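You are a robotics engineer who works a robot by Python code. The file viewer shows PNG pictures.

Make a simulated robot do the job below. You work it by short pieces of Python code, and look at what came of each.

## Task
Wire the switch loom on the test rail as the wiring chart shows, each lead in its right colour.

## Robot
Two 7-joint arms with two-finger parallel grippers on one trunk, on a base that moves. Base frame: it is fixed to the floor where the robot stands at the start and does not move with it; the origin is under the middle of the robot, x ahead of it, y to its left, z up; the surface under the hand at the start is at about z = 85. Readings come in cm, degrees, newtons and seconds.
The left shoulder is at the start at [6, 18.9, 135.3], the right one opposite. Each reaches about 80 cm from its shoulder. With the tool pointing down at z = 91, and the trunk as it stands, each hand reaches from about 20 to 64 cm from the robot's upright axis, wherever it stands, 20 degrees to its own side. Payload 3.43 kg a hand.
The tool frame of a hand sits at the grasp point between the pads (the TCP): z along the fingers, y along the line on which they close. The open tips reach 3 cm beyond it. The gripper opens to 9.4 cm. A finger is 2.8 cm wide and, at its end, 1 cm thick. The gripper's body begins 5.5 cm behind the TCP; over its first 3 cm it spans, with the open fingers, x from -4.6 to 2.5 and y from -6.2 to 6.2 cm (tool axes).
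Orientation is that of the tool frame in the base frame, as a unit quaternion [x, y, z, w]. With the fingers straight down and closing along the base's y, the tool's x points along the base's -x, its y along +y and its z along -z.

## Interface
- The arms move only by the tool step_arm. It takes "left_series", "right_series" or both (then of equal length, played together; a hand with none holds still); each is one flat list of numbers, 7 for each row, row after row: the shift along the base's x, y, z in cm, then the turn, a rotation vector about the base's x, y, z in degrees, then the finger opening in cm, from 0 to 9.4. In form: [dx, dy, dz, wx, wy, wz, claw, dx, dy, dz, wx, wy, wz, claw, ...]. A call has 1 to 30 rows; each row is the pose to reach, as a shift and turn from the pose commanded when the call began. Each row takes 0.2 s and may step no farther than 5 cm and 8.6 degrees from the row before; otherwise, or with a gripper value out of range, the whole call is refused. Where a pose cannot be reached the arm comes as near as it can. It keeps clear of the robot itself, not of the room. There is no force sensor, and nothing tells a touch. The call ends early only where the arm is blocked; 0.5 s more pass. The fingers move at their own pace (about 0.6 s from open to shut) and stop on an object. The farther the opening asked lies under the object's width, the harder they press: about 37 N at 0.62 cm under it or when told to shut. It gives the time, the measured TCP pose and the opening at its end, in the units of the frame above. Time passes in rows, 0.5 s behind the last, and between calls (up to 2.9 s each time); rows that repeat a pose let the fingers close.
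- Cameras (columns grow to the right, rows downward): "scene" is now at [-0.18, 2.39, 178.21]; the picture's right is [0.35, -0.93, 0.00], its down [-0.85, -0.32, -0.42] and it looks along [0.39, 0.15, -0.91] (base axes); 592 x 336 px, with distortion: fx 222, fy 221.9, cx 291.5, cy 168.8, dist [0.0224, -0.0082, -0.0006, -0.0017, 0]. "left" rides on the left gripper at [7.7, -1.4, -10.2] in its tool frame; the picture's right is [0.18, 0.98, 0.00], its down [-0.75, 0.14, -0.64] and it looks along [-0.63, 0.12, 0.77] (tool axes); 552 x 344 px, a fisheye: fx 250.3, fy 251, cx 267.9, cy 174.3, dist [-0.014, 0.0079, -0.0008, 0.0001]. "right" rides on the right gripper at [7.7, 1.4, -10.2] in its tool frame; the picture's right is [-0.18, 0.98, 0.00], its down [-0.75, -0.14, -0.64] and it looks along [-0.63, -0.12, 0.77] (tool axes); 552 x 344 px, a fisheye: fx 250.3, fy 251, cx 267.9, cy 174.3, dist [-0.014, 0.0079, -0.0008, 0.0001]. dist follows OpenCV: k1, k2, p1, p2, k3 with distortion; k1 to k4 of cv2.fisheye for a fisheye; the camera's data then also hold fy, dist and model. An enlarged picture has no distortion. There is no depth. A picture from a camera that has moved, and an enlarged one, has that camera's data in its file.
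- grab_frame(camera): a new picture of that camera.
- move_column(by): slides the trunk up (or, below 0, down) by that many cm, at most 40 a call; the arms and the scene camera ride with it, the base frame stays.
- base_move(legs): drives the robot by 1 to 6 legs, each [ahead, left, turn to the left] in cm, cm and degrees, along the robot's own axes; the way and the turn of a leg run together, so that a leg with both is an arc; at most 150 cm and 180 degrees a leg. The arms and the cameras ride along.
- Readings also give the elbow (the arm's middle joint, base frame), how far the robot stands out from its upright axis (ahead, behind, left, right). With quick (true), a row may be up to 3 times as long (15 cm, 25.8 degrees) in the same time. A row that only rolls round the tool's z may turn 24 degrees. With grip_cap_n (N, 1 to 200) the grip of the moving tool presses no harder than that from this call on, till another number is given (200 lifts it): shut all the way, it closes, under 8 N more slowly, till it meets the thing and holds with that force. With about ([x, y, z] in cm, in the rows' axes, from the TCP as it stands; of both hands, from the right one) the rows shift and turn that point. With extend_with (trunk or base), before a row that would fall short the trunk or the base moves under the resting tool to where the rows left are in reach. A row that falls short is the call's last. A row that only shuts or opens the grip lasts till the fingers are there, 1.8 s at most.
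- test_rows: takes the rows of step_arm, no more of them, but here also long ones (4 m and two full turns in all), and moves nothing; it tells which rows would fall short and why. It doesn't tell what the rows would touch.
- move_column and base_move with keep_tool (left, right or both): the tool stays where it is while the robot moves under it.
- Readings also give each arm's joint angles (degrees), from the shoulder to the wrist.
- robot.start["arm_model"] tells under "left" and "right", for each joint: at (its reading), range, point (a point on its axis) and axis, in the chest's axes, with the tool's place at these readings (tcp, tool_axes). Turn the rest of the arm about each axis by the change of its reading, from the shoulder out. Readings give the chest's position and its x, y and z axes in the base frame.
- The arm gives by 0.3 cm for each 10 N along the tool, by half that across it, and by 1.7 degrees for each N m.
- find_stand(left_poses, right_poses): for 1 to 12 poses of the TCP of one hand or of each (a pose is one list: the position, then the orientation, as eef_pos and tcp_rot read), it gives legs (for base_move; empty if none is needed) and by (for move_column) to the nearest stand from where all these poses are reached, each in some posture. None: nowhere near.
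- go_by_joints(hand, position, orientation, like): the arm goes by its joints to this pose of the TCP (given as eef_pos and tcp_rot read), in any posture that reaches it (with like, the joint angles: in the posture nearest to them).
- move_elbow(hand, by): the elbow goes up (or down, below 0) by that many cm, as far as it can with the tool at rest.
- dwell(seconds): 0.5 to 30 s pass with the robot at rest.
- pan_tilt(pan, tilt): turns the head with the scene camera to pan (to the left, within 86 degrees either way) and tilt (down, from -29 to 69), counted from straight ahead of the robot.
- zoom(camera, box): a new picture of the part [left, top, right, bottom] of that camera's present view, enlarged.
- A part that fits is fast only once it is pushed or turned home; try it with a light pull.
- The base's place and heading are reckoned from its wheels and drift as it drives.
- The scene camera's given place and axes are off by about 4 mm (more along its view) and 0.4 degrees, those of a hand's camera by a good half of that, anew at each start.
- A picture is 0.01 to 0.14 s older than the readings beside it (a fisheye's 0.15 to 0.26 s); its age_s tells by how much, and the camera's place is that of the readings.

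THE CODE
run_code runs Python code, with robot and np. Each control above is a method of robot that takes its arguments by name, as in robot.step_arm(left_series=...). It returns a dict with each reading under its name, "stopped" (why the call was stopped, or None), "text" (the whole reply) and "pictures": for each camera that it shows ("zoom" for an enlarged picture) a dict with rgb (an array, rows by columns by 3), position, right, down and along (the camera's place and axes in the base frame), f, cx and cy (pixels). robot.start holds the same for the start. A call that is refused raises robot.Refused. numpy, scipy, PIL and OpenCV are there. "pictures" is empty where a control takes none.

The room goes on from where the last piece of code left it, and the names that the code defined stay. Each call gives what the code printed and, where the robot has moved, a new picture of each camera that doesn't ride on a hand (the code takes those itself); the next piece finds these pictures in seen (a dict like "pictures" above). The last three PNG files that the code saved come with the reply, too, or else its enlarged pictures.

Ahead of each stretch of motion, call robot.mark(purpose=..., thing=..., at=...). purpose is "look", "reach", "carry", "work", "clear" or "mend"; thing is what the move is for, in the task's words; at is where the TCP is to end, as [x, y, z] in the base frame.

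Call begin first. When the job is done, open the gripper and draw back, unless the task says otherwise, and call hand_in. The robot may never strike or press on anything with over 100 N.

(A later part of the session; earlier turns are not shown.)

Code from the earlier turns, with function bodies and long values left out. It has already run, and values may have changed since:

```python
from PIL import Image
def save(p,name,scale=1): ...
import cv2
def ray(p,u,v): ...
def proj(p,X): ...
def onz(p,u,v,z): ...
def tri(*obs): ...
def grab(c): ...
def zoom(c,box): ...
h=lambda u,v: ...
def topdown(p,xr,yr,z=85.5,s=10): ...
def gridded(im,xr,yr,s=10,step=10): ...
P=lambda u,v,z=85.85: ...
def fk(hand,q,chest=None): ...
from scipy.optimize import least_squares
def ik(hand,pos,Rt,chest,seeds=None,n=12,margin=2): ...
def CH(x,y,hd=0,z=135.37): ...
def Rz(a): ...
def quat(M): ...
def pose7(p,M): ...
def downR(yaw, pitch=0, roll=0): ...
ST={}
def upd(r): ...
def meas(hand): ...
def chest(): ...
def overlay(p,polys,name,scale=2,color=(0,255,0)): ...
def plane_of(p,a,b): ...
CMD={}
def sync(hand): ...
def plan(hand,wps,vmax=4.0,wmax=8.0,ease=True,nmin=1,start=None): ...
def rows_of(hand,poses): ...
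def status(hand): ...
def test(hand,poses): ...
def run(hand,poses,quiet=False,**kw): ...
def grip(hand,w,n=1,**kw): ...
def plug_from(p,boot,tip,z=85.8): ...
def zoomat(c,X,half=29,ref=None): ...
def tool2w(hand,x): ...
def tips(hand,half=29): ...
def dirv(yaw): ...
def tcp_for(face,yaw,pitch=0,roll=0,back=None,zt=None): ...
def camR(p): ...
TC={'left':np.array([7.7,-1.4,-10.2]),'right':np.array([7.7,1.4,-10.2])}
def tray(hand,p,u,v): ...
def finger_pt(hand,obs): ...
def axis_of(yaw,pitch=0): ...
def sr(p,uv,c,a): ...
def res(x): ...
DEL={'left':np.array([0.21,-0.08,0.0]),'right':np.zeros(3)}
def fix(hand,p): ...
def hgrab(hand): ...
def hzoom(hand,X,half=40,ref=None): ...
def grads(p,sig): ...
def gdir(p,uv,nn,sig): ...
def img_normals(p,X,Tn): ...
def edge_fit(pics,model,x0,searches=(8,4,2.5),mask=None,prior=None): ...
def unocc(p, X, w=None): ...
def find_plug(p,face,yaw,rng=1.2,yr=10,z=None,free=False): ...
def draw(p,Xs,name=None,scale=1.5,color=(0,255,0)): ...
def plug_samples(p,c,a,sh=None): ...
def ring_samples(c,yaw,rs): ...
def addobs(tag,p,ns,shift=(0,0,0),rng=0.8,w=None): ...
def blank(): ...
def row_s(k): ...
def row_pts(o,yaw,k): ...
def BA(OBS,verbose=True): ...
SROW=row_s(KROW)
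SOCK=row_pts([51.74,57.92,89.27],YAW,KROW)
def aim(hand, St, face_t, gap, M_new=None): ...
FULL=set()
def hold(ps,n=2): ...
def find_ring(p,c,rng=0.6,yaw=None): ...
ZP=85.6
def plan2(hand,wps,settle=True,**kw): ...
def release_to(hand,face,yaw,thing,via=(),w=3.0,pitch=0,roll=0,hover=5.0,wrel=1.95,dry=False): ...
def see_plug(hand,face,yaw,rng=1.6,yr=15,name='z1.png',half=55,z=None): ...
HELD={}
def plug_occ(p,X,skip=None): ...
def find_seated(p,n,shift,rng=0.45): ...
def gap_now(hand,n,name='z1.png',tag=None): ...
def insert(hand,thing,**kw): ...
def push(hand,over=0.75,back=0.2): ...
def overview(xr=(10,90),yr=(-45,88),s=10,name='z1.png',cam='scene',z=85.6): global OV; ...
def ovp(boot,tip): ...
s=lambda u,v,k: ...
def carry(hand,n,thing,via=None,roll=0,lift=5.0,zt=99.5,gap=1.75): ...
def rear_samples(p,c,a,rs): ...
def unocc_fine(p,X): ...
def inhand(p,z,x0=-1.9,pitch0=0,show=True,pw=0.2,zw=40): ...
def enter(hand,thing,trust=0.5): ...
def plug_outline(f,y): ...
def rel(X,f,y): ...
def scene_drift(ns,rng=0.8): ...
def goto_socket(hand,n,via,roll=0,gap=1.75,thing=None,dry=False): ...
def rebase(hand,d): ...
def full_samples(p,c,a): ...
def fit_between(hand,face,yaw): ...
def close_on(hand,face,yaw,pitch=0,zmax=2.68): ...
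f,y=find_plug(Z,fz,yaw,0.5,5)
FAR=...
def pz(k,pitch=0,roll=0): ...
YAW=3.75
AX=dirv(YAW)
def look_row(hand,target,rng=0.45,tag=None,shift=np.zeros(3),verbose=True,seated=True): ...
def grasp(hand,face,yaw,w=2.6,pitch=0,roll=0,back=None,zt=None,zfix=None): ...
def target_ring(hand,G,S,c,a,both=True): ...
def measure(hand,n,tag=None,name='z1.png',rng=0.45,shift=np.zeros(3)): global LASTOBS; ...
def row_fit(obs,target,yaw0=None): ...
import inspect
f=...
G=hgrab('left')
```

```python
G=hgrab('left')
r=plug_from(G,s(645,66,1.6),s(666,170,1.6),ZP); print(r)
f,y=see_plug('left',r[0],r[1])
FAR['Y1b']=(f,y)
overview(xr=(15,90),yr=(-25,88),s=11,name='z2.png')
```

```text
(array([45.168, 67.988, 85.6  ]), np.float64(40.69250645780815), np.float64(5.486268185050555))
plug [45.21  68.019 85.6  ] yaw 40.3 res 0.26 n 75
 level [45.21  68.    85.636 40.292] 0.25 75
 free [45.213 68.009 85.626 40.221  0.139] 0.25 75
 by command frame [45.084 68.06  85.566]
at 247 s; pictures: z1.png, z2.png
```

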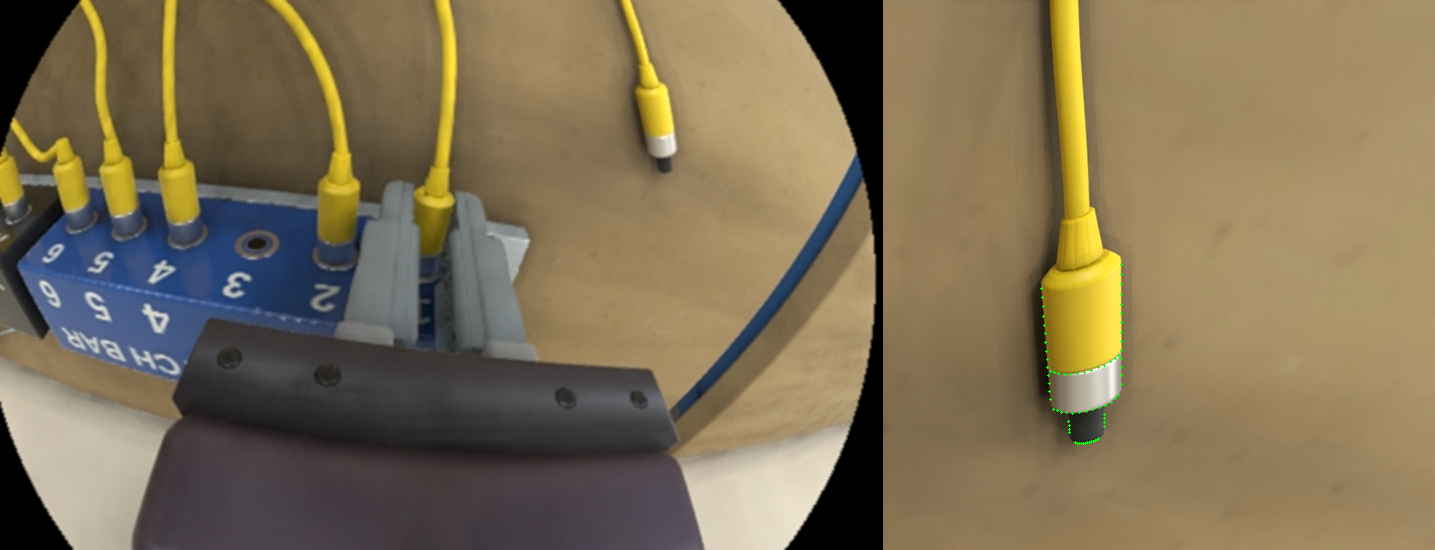

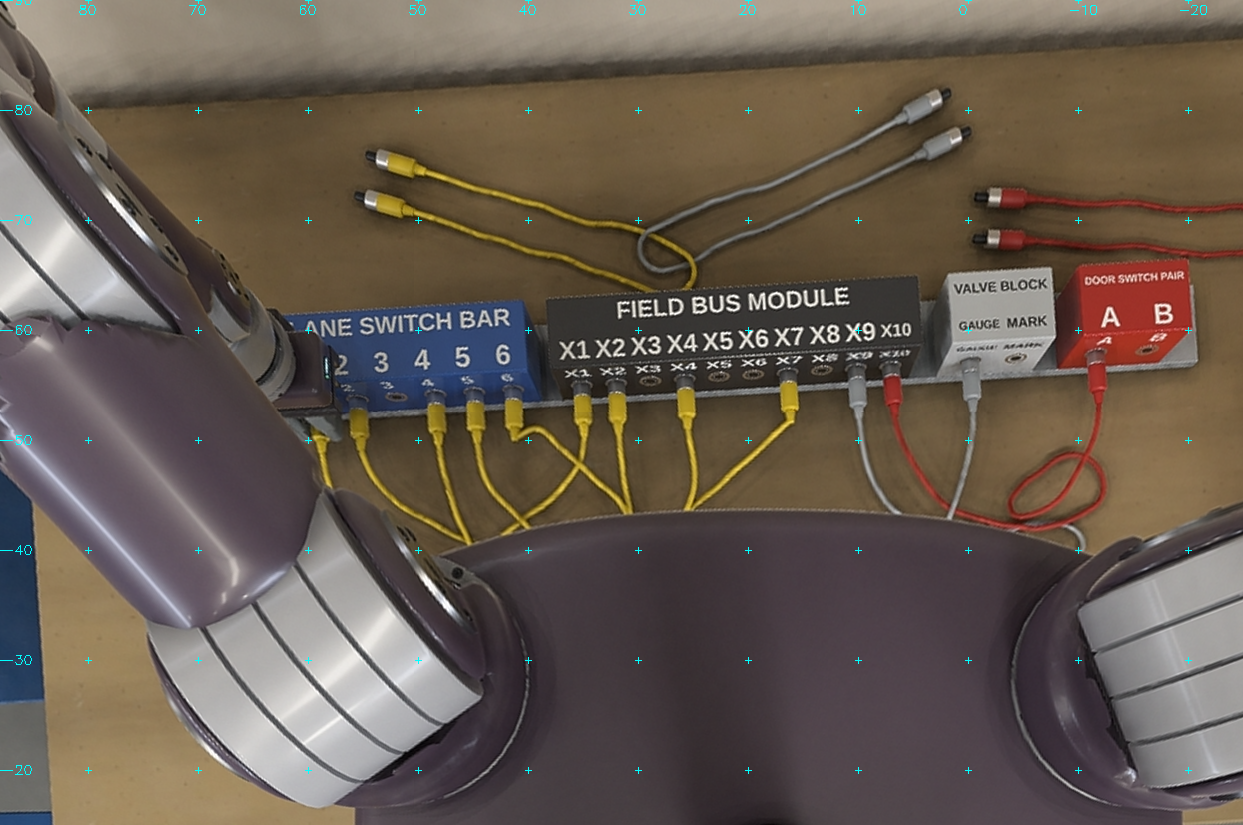

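```python
f,y=FAR['Y1b']
ok=release_to('left',f,y,'other plug of the LANE 1 lead')
if ok: f,y=see_plug('left',f,y)
```

```text
every row is in reach
left t 250.8 pos [43.56 66.72 93.14] err [ 0.002 -0.047  0.104] rot err [ 0.039 -0.108  0.056] grip 2.93 q [54.2, 62.0, 31.3, 84.3, 5.0, 2.3, -18.8] chest [17.38, 19.96, 137.48]
plug [45.292 68.101 85.6  ] yaw 40.4 res 0.26 n 74
 level [45.28  68.084 85.624 40.396] 0.23 75
 free [45.281 68.085 85.621 40.384 -0.025] 0.23 75
 by command frame [45.206 68.098 85.454]
at 251 s; pictures: scene, z1.png
```

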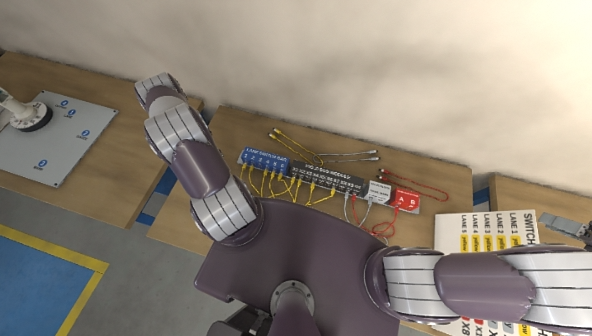

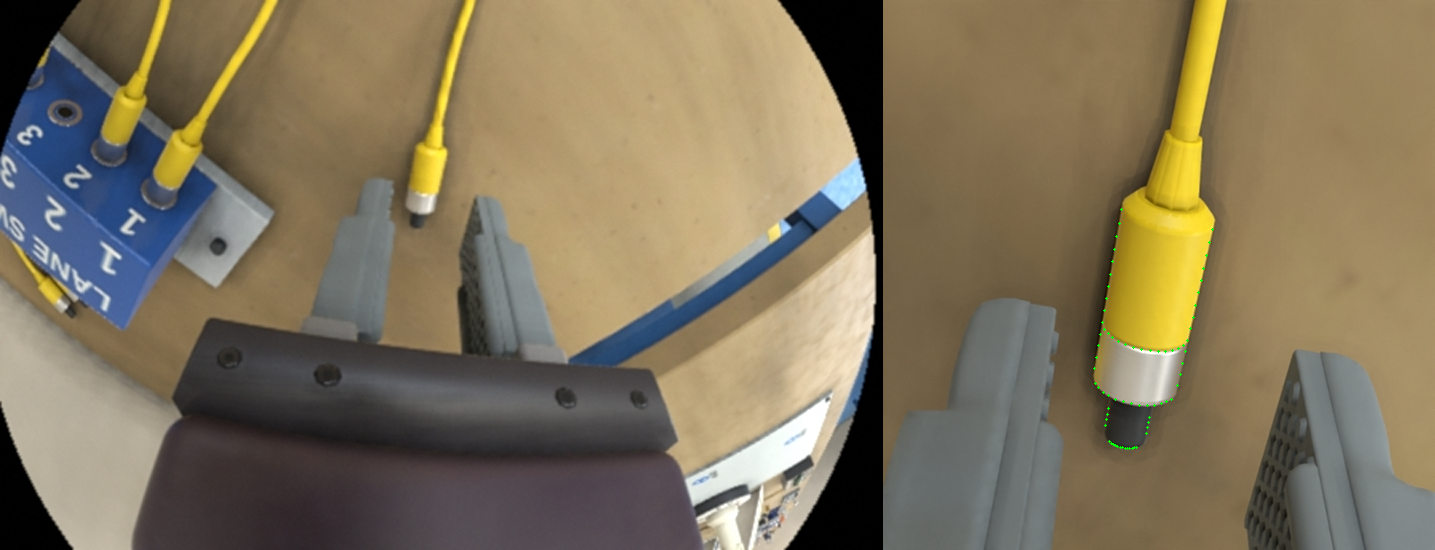

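```python
ok=grasp('left',f,y)
print(ok)
if ok:
    ok=carry('left','X3','yellow plug of the LANE 1 lead to X3',via=[(np.array([42.5,48.,98.5]),downR(18))])
    if ok: measure('left','X3')
```

```text
plug [45.066 68.055 85.6  ] yaw 40.4 res 0.49 n 75
 before closing: face in tool [-2.008  0.025  2.46 ] axis [-1.     0.001  0.001] z at grip 2.487 res 0.26 n 114
left t 253.1 pos [43.47 66.6  88.18] err [-0.213 -0.202  0.183] rot err [ 0.04  -0.108 -0.156] grip 1.39 q [54.1, 72.4, 29.8, 75.8, 4.2, 1.9, -17.9] chest [17.4, 19.98, 137.48]
True
every row is in reach
left t 256.9 pos [50.01 28.36 91.83] err [-0.167 -0.196  0.073] rot err [ 0.007 -0.229 -0.199] grip 1.39 q [-21.1, 59.6, 39.0, 89.3, -0.4, -8.2, 25.1] chest [17.33, 19.84, 137.4]
 row ['X5', 'X6', 'L6', 'X7', 'X8', 'L5', 'X9', 'L4'] res [0.2 0.1 0.9 0.6 0.1 2.  0.8 0.5] S [54.007 28.722 89.279  3.785 -0.044]
 socket in tool [-3.945  0.105  2.585] axis [-1.     0.004  0.005]
 in hand: face x -1.979 y -0.004 z 2.443 yaw 0.32 pitch 0.36 tip [-3.179  0.014  2.423] res 0.40 n 69
 target ring moves it by [0.003 0.001 0.003] res 0.29 n 38
 pin to hole: along 0.755, across [0.001 0.088 0.131]
at 257 s; pictures: scene, z1.png
```

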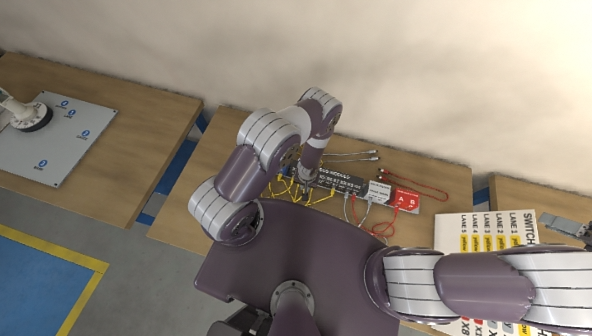

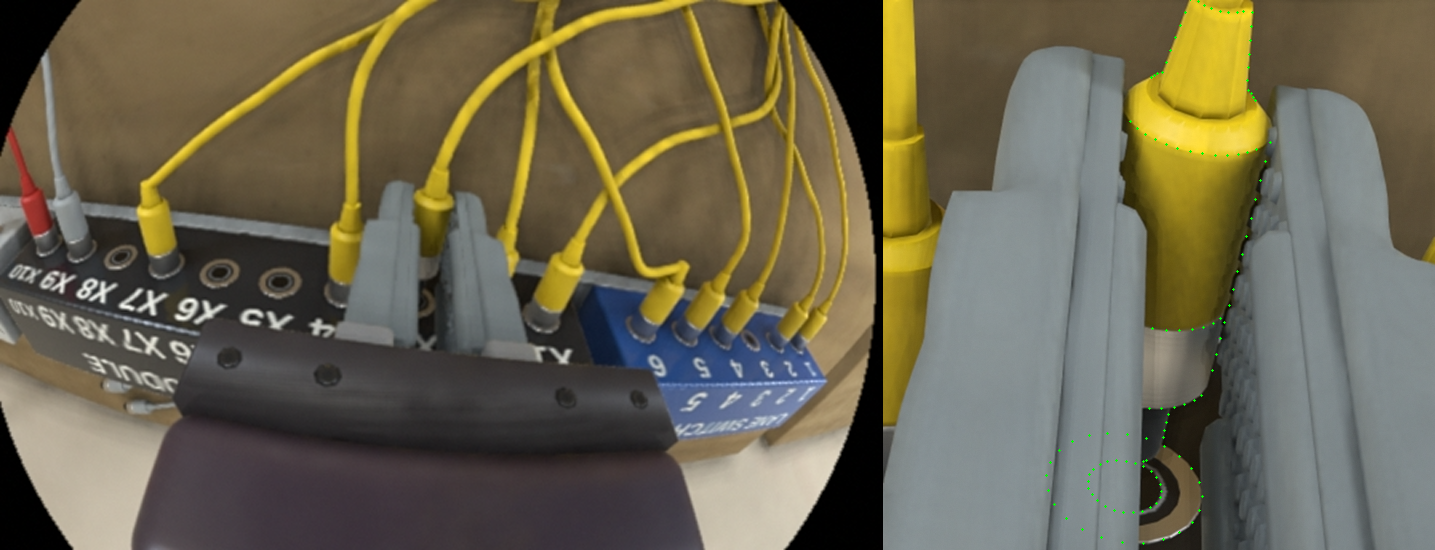

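```python
insert('left','yellow plug into X3')
overview(xr=(40,90),yr=(-45,70),s=12,name='z2.png')
```

```text
lateral [-0.008  0.101 -0.131] turn [0. 0. 0.]
 gap 0.915 across [-0.    -0.003 -0.015] socket in tool [-2.909  0.009  2.439]
left t 259.8 pos [51.94 28.62 91.76] err [ 0.02  -0.156  0.137] rot err [ 0.011 -0.344  0.034] grip 1.39 q [-19.6, 60.7, 37.4, 86.9, 0.7, -5.4, 22.7] chest [17.43, 19.81, 137.39]
 gap 0.000 across [-0.    -0.007 -0.007] socket in tool [-1.994  0.     2.449]
 SEATED X3
at 260 s; pictures: scene, z1.png, z2.png
```

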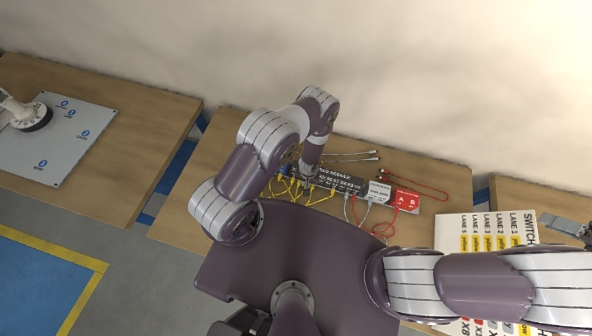

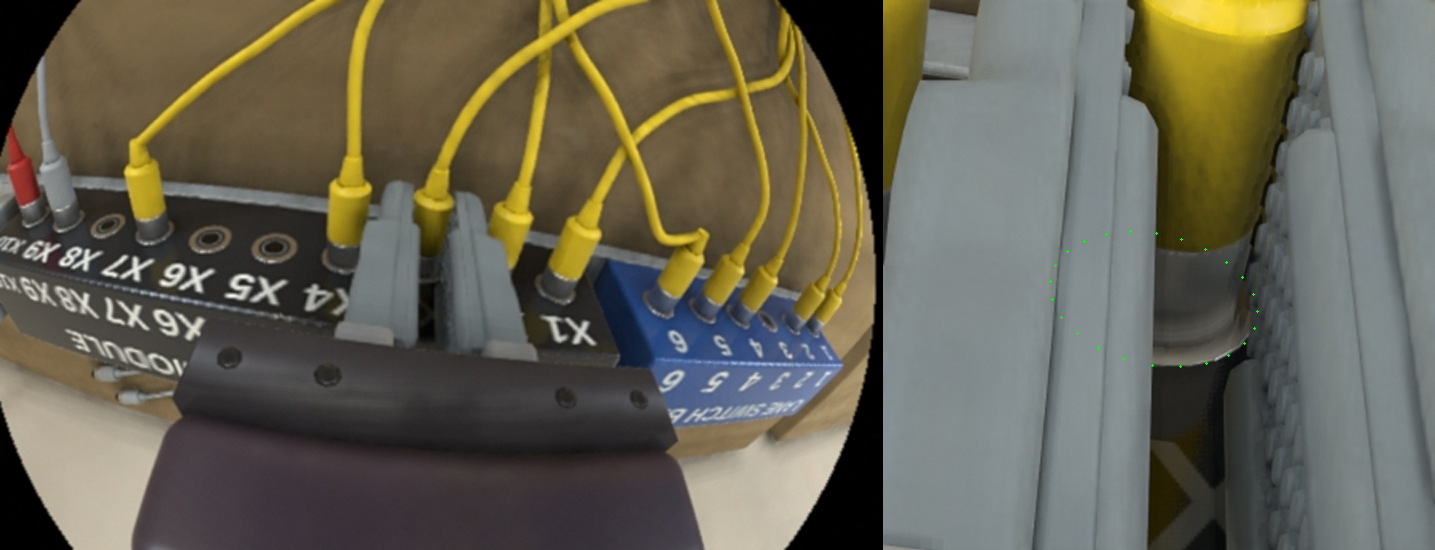

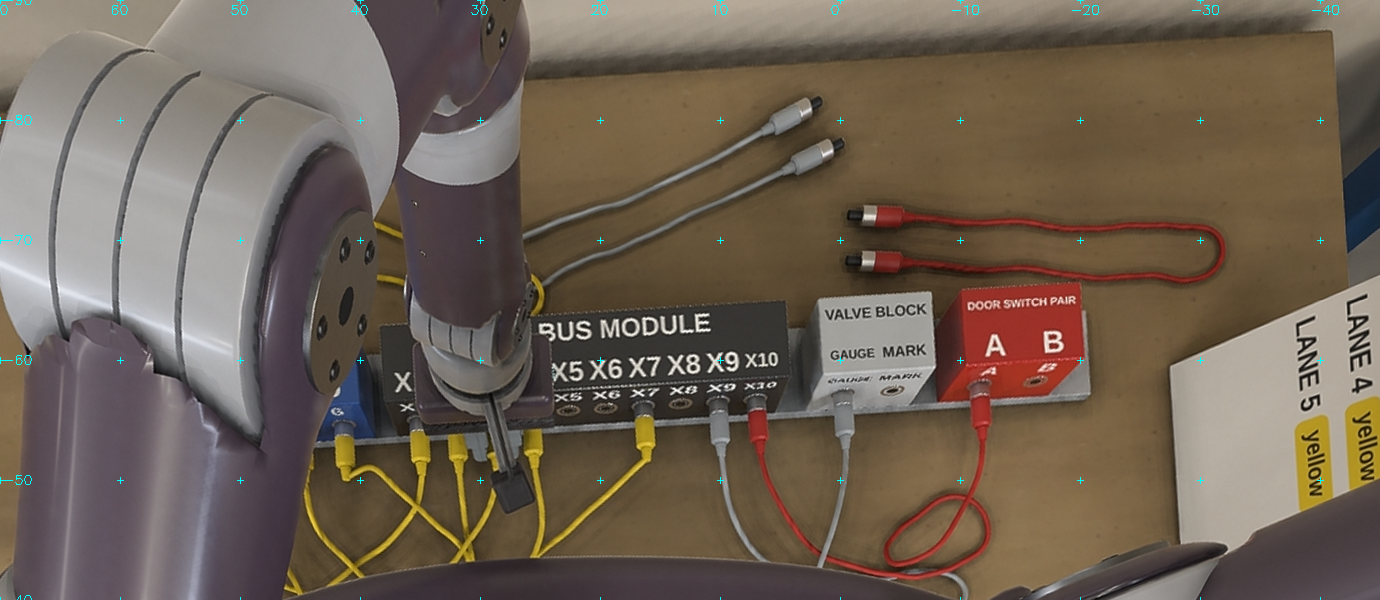

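```python
print(FAR['Y6a'],FAR['Y6b'])
f,y=FAR['Y6a']
p,M=tcp_for(f,y)
print(p)
via=[([54.0,33.0,99.8],downR(18)),([65.0,46.5,99.5],downR(58))]
ok=release_to('left',f,y,'yellow plug for LANE 3',via=via,w=2.8,dry=True)
t=test('left',[(p+[0,0,5],M,2.6),(p,M,2.6)])
if 'every row' in t:
    ok=release_to('left',f,y,'yellow plug for LANE 3',via=via,w=2.8)
    if ok: f,y=see_plug('left',f,y)
```

```text
(array([71.758, 54.209, 85.6  ]), 77.07400087529412) (array([75.378, 53.442, 85.6  ]), 74.47588900324574)
[71.311 52.26  88.07 ]
every row is in reach
every row is in reach
every row is in reach
left t 263.7 pos [71.2  52.07 93.16] err [-0.111 -0.19   0.09 ] rot err [-0.143  0.179 -0.148] grip 2.72 q [15.6, 84.8, 11.0, 49.0, 0.2, 35.3, 61.3] chest [17.4, 20.01, 137.53]
plug [72.122 54.666 85.6  ] yaw 74.3 res 0.39 n 72
 level [72.141 54.754 85.464 74.026] 0.21 72
 free [72.141 54.753 85.464 74.021 -0.035] 0.24 73
 by command frame [72.042 54.958 85.487]
at 264 s; pictures: scene, z1.png
```

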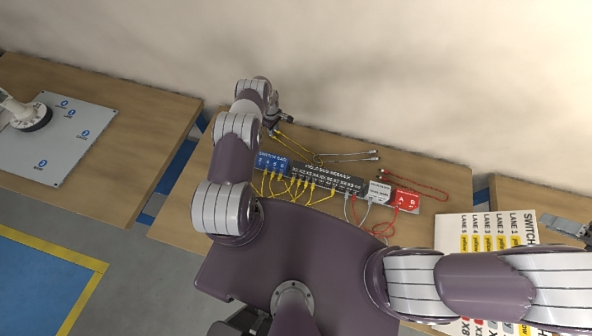

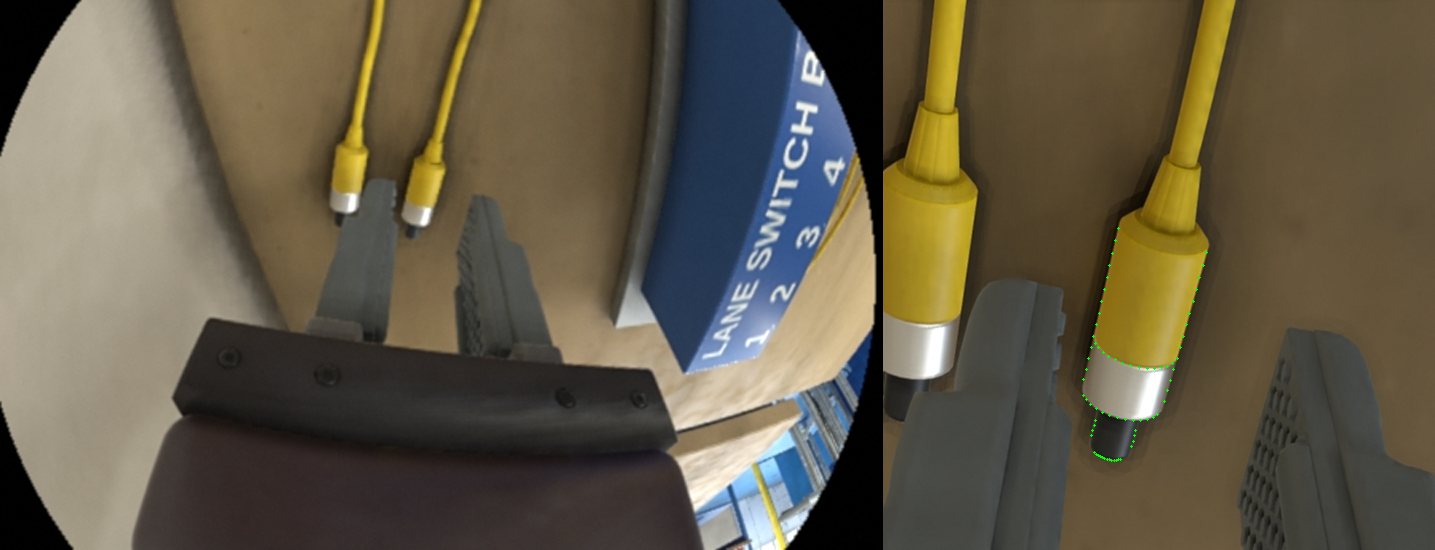

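```python
ok=grasp('left',f,y,w=2.5)
print(ok)
if ok:
    p0,M0,_=CMD['left']
    via=[(p0+[-0.5,0,5.5],M0),(np.array([65.0,53.5,99.3]),downR(55)),(np.array([53.0,53.0,100.0]),downR(22))]
    ok=goto_socket('left','L3',via,thing='yellow plug to LANE 3')
    if ok: measure('left','L3')
```

```text
plug [71.931 54.834 85.6  ] yaw 74.0 res 0.38 n 67
 before closing: face in tool [-2.029 -0.033  2.504] axis [-1.    -0.001  0.005] z at grip 2.524 res 0.37 n 100
left t 265.6 pos [71.39 52.81 88.19] err [-0.102 -0.225  0.177] rot err [ 0.16  -0.023  0.126] grip 1.39 q [16.2, 99.4, 5.3, 36.2, -0.2, 39.0, 58.2] chest [17.43, 20.03, 137.53]
True
every row is in reach
left t 269.3 pos [48.71 50.35 91.92] err [ 0.019 -0.339  0.126] rot err [ 0.114  0.004 -0.428] grip 1.39 q [24.4, 57.2, 43.6, 87.4, 0.6, -8.2, -21.5] chest [17.38, 20.03, 137.53]
 row ['L1', 'L5', 'L6', 'X1'] res [0.8 2.1 1.8 1. ] S [52.544 51.008 89.277  3.894 -0.108]
 socket in tool [-3.804  0.299  2.598] axis [-1.     0.006 -0.   ]
 in hand: face x -1.970 y -0.016 z 2.461 yaw 0.31 pitch -0.56 tip [-3.169  0.001  2.492] res 0.54 n 71
 target ring moves it by [ 0.03  -0.006  0.026] res 0.50 n 45
 pin to hole: along 0.651, across [0.002 0.286 0.055]
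at 273 s; pictures: scene, z1.png
```

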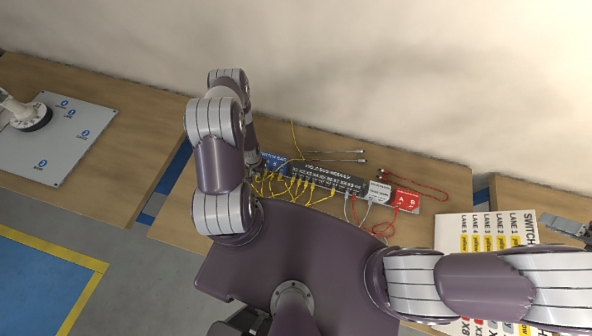

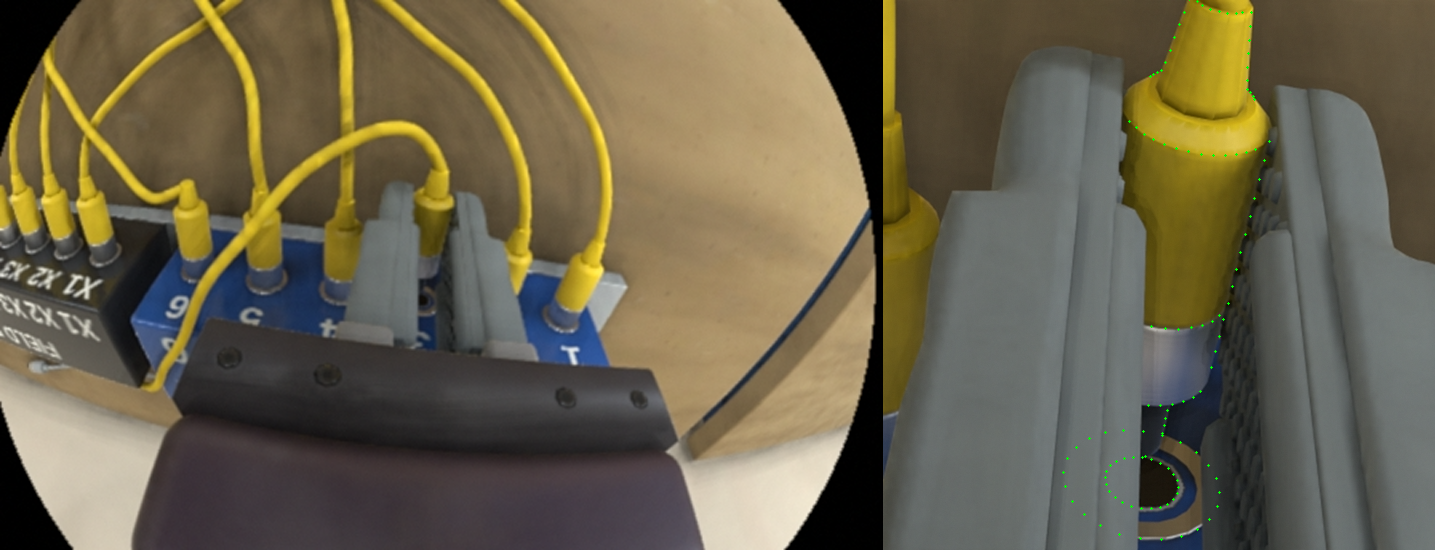

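```python
insert('left','yellow plug into LANE 3')
overview(xr=(40,95),yr=(-35,70),s=13,name='z2.png')
```

```text
lateral [-0.021  0.292 -0.055] turn [0. 0. 0.]
 gap 0.878 across [-0.001  0.001  0.096] socket in tool [-2.863  0.001  2.595]
left t 278.5 pos [50.56 50.76 91.93] err [ 0.243 -0.334  0.191] rot err [ 0.118 -0.111 -0.657] grip 1.39 q [24.2, 58.1, 42.0, 85.0, -1.4, -5.5, -19.6] chest [17.46, 19.88, 137.42]
 gap 0.031 across [ 0.    -0.01   0.066] socket in tool [-2.015 -0.015  2.571]
 SEATED L3
at 285 s; pictures: scene, z1.png, z2.png
```

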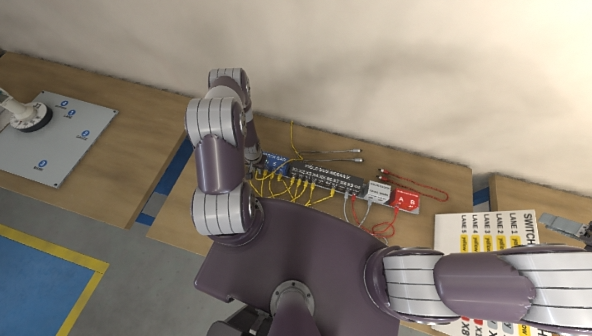

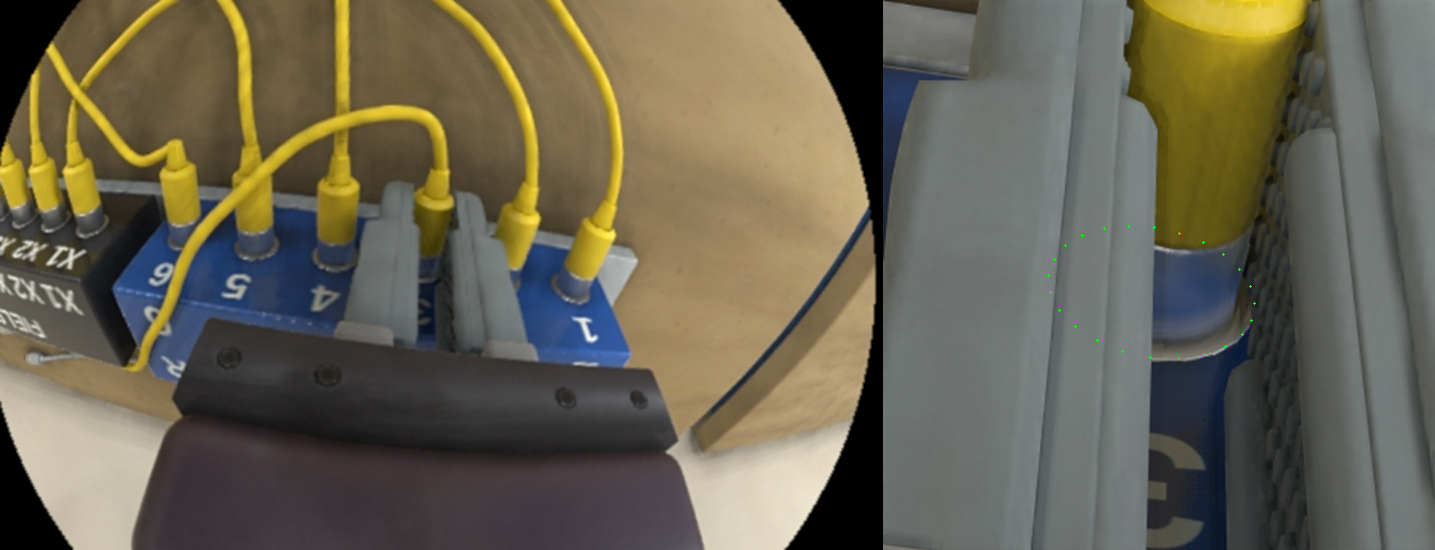

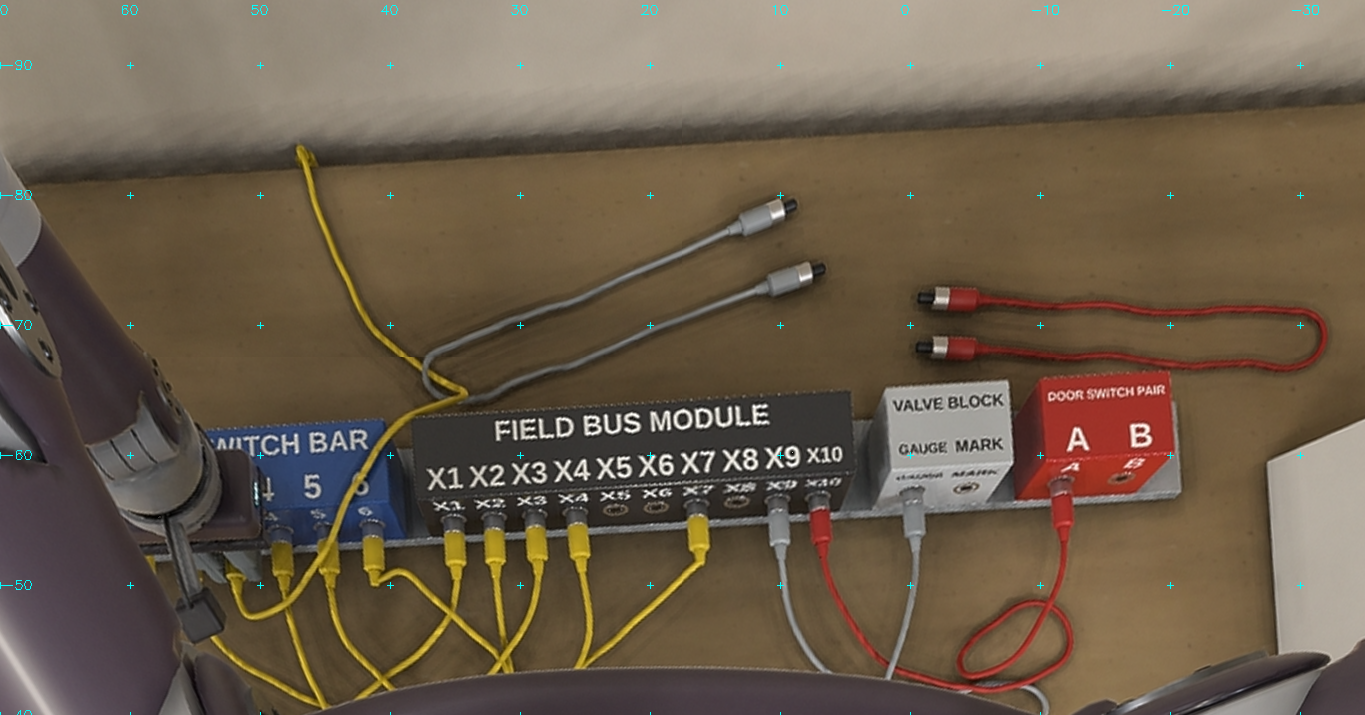

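```python
S0=grab('scene')
Z=zoomat('scene',np.array([80,45,85.]),22,S0)
Z2=zoomat('scene',np.array([68,38,86.]),26,S0)
print(Z['rgb'].shape)
Image.fromarray(Z['rgb']).save('z1.png'); Image.fromarray(Z2['rgb']).save('z2.png')
```

```text
(335, 592, 3)
at 286 s; pictures: z1.png, z2.png
```

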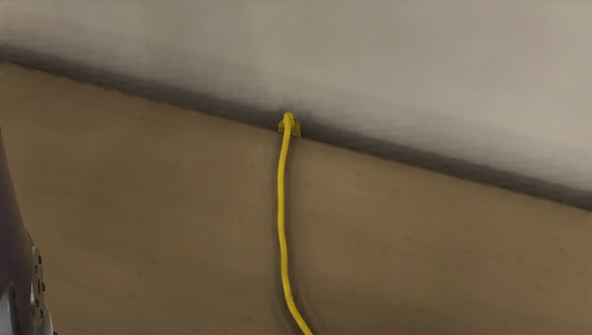

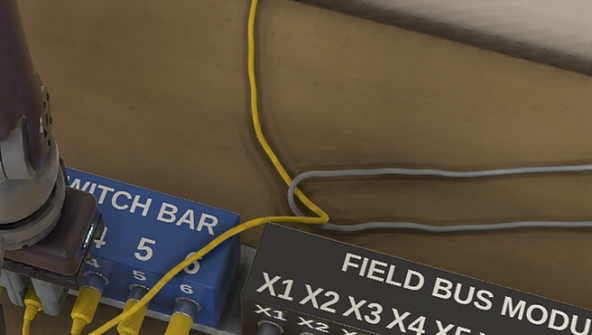

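```python
c=np.array([76.3,44.6,85.5]); yw=21; pt=7
f=c+2*dirv(yw)
p,M=tcp_for(f,yw,pt); print(p)
t=test('left',[(p-5*M[:,2],M,2.6),(p-[0,0,0.3],M,2.6)])
via=[([53.0,50.0,99.8],downR(7,1)),([67.0,46.5,99.5],downR(17,5))]
if 'every row' in t:
    p0,M0,_=CMD['left']; hv=p-5*M[:,2]; up=p0-3.0*M0[:,2]-0.15*AX
    ps1=[(p0,M0,1.95),(p0-0.8*M0[:,2],M0,1.95)]
    ps2=plan2('left',[(up,M0,1.95)]+[(np.array(v[0]),v[1],2.8) for v in via]+[(hv,M,2.8)],start=ps1[-1],vmax=4.2,wmax=8)
    if 'every row' in test('left',ps1+ps2):
        robot.mark(purpose='clear',thing='plug in LANE 3',at=[float(v) for v in up])
        run('left',ps1[:1],quiet=True)
        robot.mark(purpose='mend',thing='yellow lead whose free plug slid over the back edge',at=[float(v) for v in p])
        run('left',ps1[1:]+ps2)
        G=hgrab('left')
        Image.fromarray(cv2.resize(G['rgb'],(1104,688),interpolation=cv2.INTER_CUBIC)).save('z1.png')
```

```text
[76.019 44.492 87.952]
every row is in reach
every row is in reach
left t 290.5 pos [75.37 44.12 92.93] err [-0.08  -0.154  0.016] rot err [ 0.231 -0.073  0.032] grip 2.74 q [5.1, 93.0, -7.1, 60.3, -4.4, 27.1, 19.8] chest [17.4, 19.89, 136.94]
at 291 s; pictures: scene, z1.png
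```

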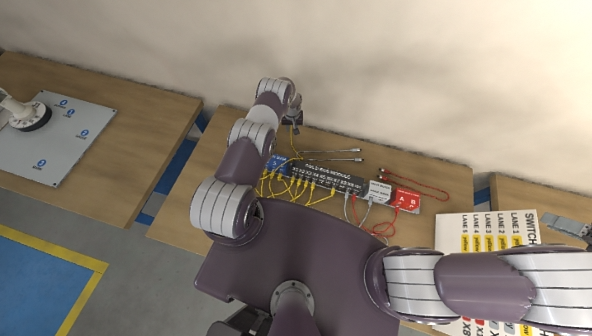

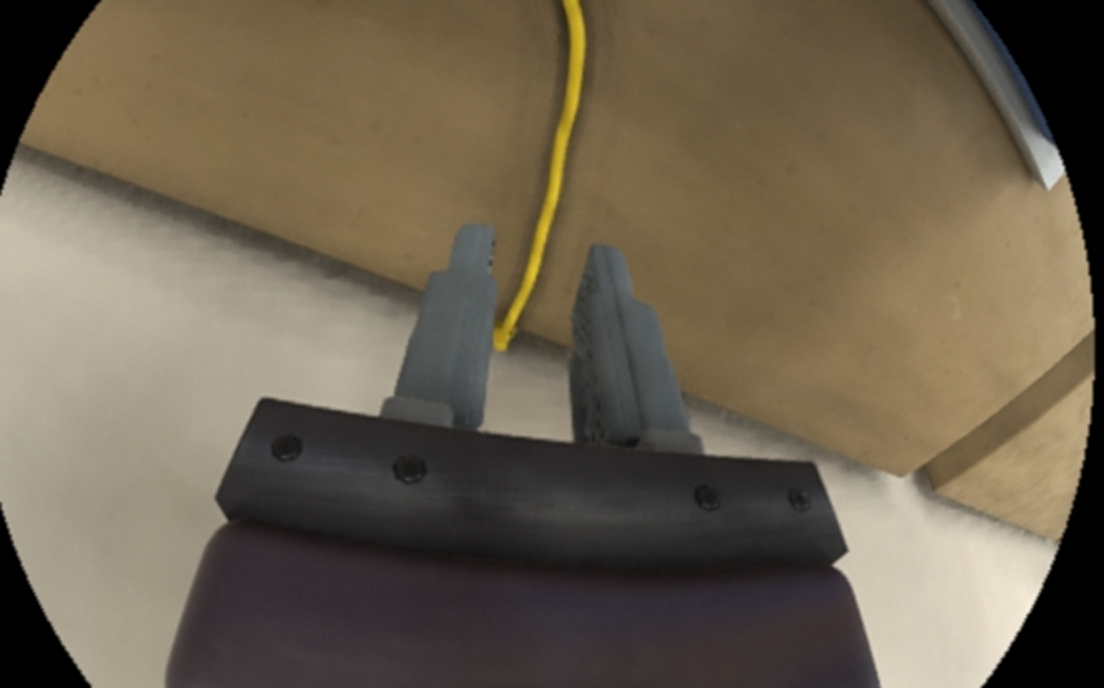

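```python
for uv in [(576,60),(565,130),(553,190),(540,245),(527,285),(512,320),(500,346)]:
    print(uv,onz(G,*s(*uv,2),85.05).round(2),onz(G,*s(*uv,2),85.6).round(2))
for uv in [(20,143),(420,305),(570,362),(905,477)]: print('edge',onz(G,*s(*uv,2),84.85).round(2))
Z=hzoom('left',np.array([77.5,45,85.1]),60,G); Image.fromarray(Z['rgb']).resize((1104,688)).save('z1.png')
```

```text
(576, 60) [70.67 42.53 85.05] [70.57 42.43 85.6 ]
(565, 130) [73.07 43.66 85.05] [72.9  43.53 85.6 ]
(553, 190) [75.4  44.64 85.05] [75.15 44.48 85.6 ]
(540, 245) [77.86 45.59 85.05] [77.53 45.39 85.6 ]
(527, 285) [79.98 46.24 85.05] [79.58 46.02 85.6 ]
(512, 320) [82.17 46.73 85.05] [81.7 46.5 85.6]
(500, 346) [84.03 47.1  85.05] [83.5  46.86 85.6 ]
edge [84.67 17.67 84.85]
edge [83.82 42.66 84.85]
edge [83.32 50.8  84.85]
edge [79.59 87.29 84.85]
at 294 s; pictures: z1.png
```

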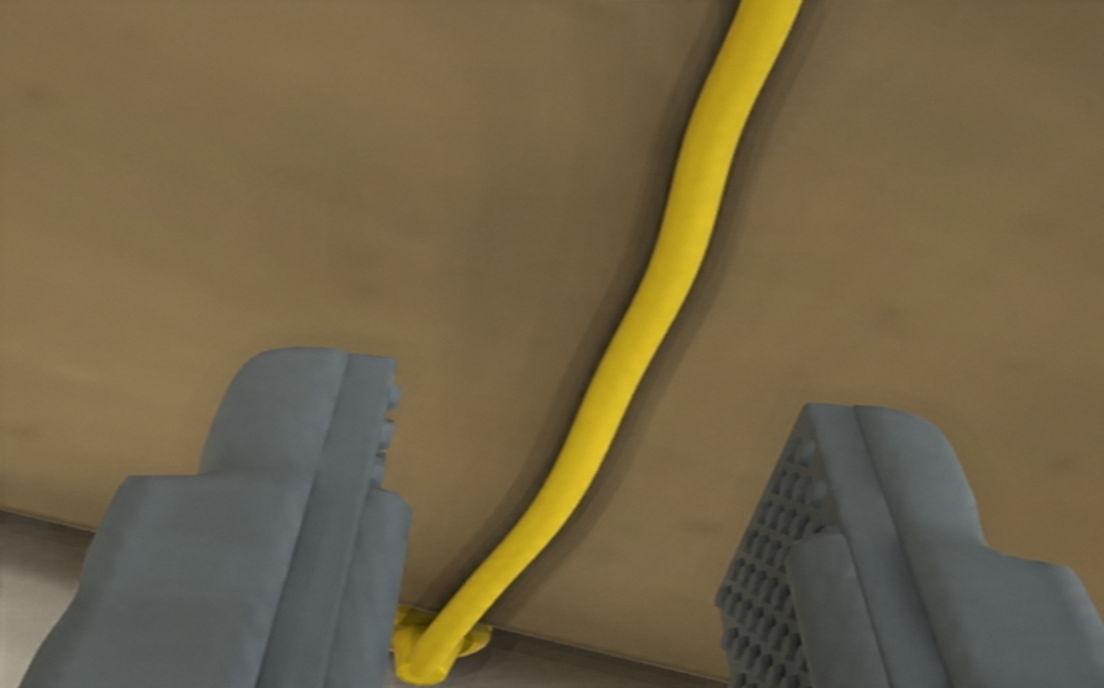

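```python
M=downR(21,7); p=np.array([76.25,45.07,87.82])
ps=plan2('left',[(p-2.2*M[:,2],M,2.2),(p,M,2.0)],vmax=2.4)
if run('left',ps):
    G=hgrab('left'); Z=hzoom('left',G['T']+G['Rt']@[0,0,2.8],50,G); a=Z['rgb']
    grip('left',0.0,grip_cap_n=20)
    G=hgrab('left'); Z=hzoom('left',G['T']+G['Rt']@[0,0,2.8],50,G)
    Image.fromarray(np.hstack([a,Z['rgb']])).save('z1.png')
```

```text
left t 295.7 pos [76.09 44.85 88.15] err [-0.16 -0.22  0.33] rot err [-0.001 -0.116  0.131] grip 1.97 q [5.9, 107.5, -9.9, 41.6, -3.1, 34.0, 17.7] chest [17.28, 19.8, 136.94]
left t 296.9 pos [76.25 44.77 88.1 ] err [ 0.   -0.3   0.28] rot err [-0.142  0.097 -0.119] grip 0.36 q [6.0, 107.9, -10.1, 40.8, -2.9, 34.8, 17.4] chest [17.34, 19.85, 137.03]
at 297 s; pictures: scene, z1.png
```

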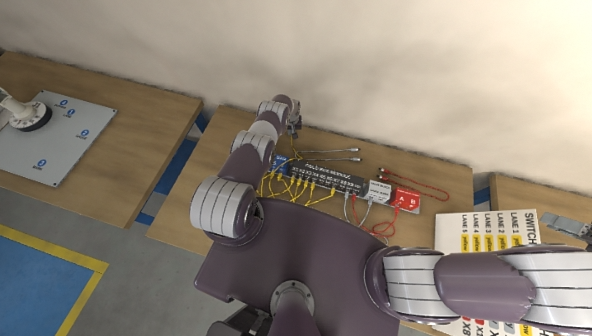

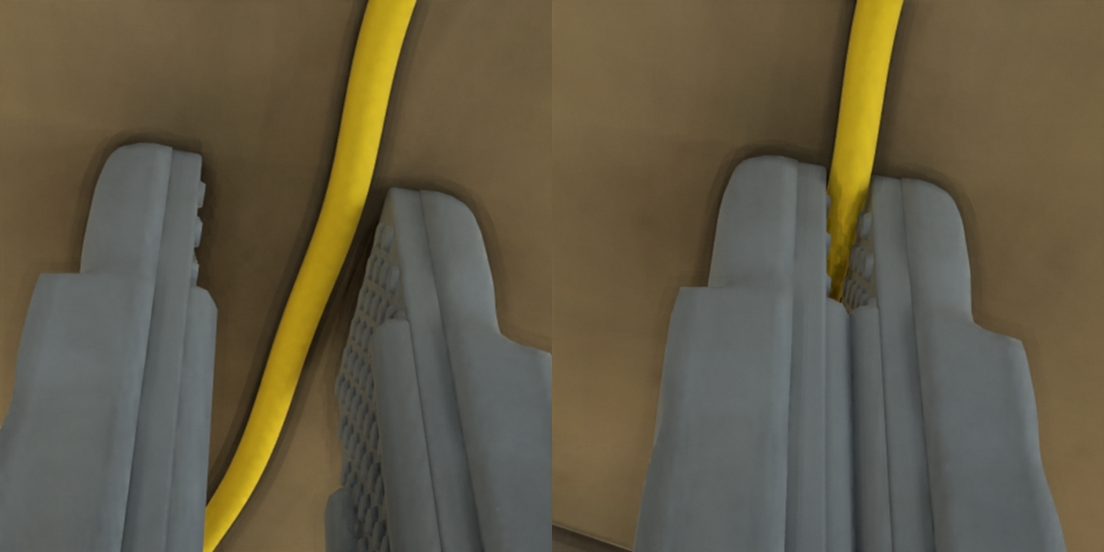

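```python
p0,M0,_=CMD['left']
end=np.array([65.0,45.5,89.2])
ps=plan2('left',[(p0+[-0.2,0,3.5],M0),(np.array([73.3,46.3,96.0]),downR(27,5)),(np.array([69.0,49.0,95.0]),downR(48,2)),(end,downR(55))],vmax=2.4,wmax=7)
if 'every row' in test('left',ps):
    robot.mark(purpose='mend',thing='yellow lead whose free plug slid over the back edge',at=[float(v) for v in end])
    run('left',ps)
    G=hgrab('left')
    Image.fromarray(cv2.resize(G['rgb'],(1104,688),interpolation=cv2.INTER_CUBIC)).save('z1.png')
    overview(xr=(40,95),yr=(-5,75),s=13,name='z2.png')
```

```text
every row is in reach
left t 301.8 pos [64.99 45.2  89.25] err [-0.01 -0.3   0.05] rot err [-0.049 -0.155 -0.23 ] grip 0.37 q [8.8, 85.2, 3.9, 76.4, 0.2, 14.3, 45.9] chest [17.47, 19.87, 136.95]
at 302 s; pictures: scene, z1.png, z2.png
```

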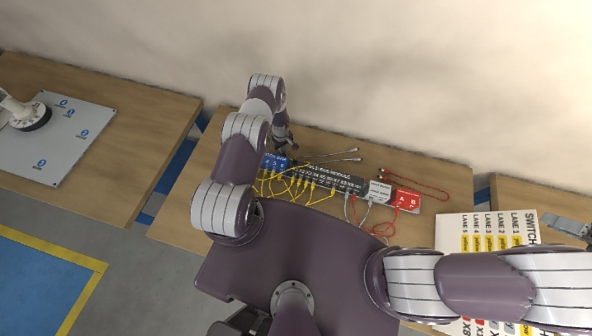

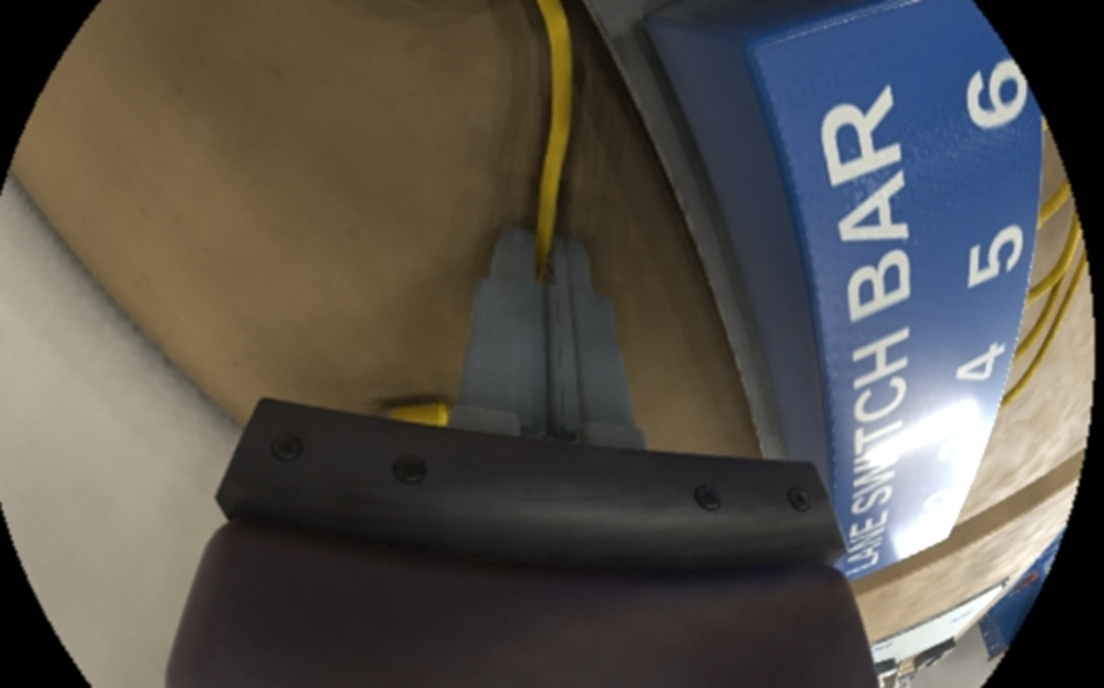

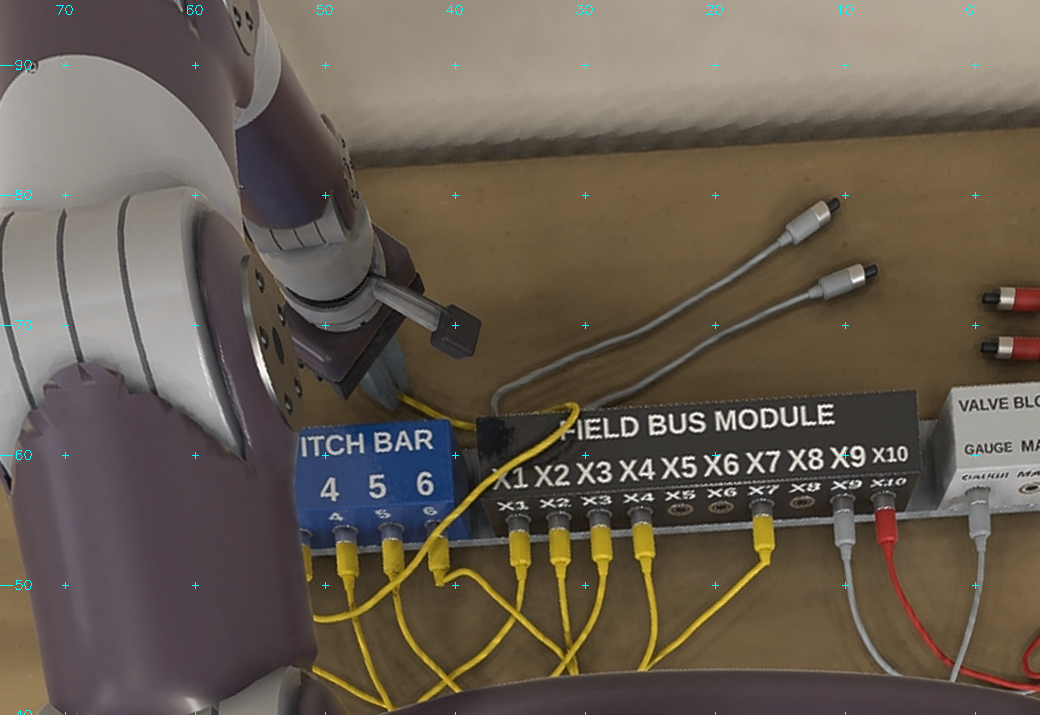

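```python
for uv in [(452,414),(438,414),(400,416),(390,411)]: print(uv,onz(G,*s(*uv,2),85.55).round(2))
Z=hzoom('left',onz(G,*s(420,414,2),85.55),35,G); Image.fromarray(Z['rgb']).resize((800,800)).save('z1.png'); print(Z['rgb'].shape)
```

```text
(452, 414) [71.21 50.34 85.55]
(438, 414) [71.76 50.1  85.55]
(400, 416) [73.38 49.56 85.55]
(390, 411) [73.6  49.12 85.55]
(552, 552, 3)
at 302 s; pictures: z1.png
```

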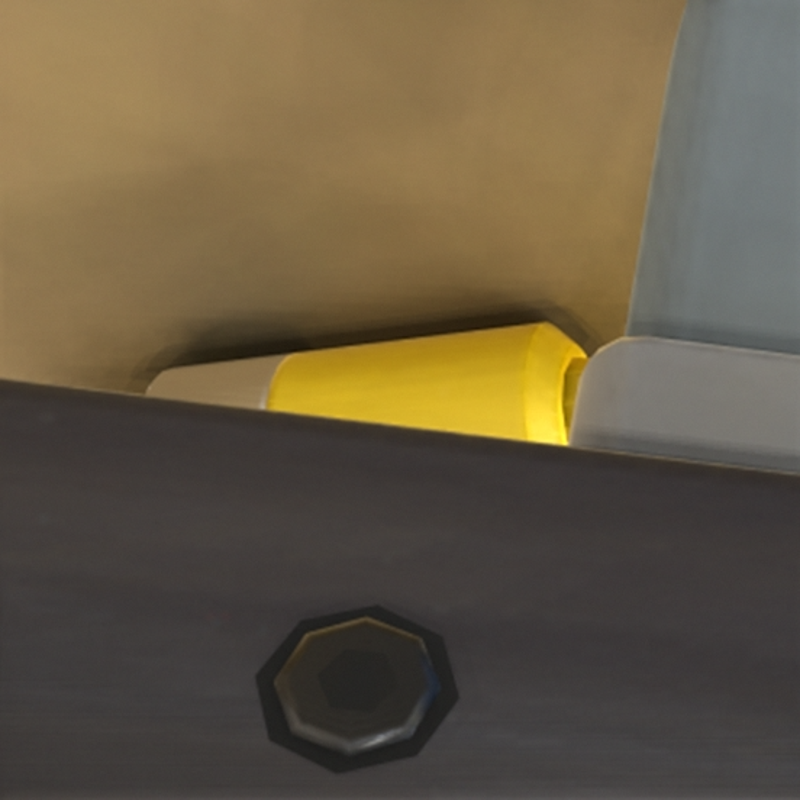

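```python
f=np.array([74.5,49.6,85.6]); y=-12
p,M=tcp_for(f,y); hv=p-5*M[:,2]; p0,M0,_=CMD['left']
ps1=[(p0,M0,2.0)]
ps2=plan2('left',[(p0+[0,0,2.5],M0,2.4),(np.array([68.5,47.5,94.5]),downR(25),3.0),(hv,M,3.0)],start=ps1[-1],vmax=3.5,wmax=8)
if 'every row' in test('left',ps1+ps2+[(p,M,2.6)]):
    robot.mark(purpose='reach',thing='other plug of the LANE 3 lead',at=[float(v) for v in p])
    run('left',ps1,quiet=True); run('left',ps2)
    f,y=see_plug('left',f,y,rng=2.5,yr=30)
```

```text
every row is in reach
left t 305.6 pos [72.39 49.77 93.22] err [-0.154 -0.246  0.15 ] rot err [ 0.102 -0.126 -0.174] grip 3.0 q [12.7, 91.0, -3.5, 57.5, 0.0, 34.8, -24.8] chest [17.48, 19.87, 136.95]
plug [74.749 49.869 85.6  ] yaw -15.2 res 0.28 n 75
 level [ 74.828  49.875  85.494 -15.144] 0.24 75
 free [ 74.831  49.874  85.49  -15.15    0.045] 0.25 75
 by command frame [74.778 50.096 85.457]
at 306 s; pictures: scene, z1.png
```

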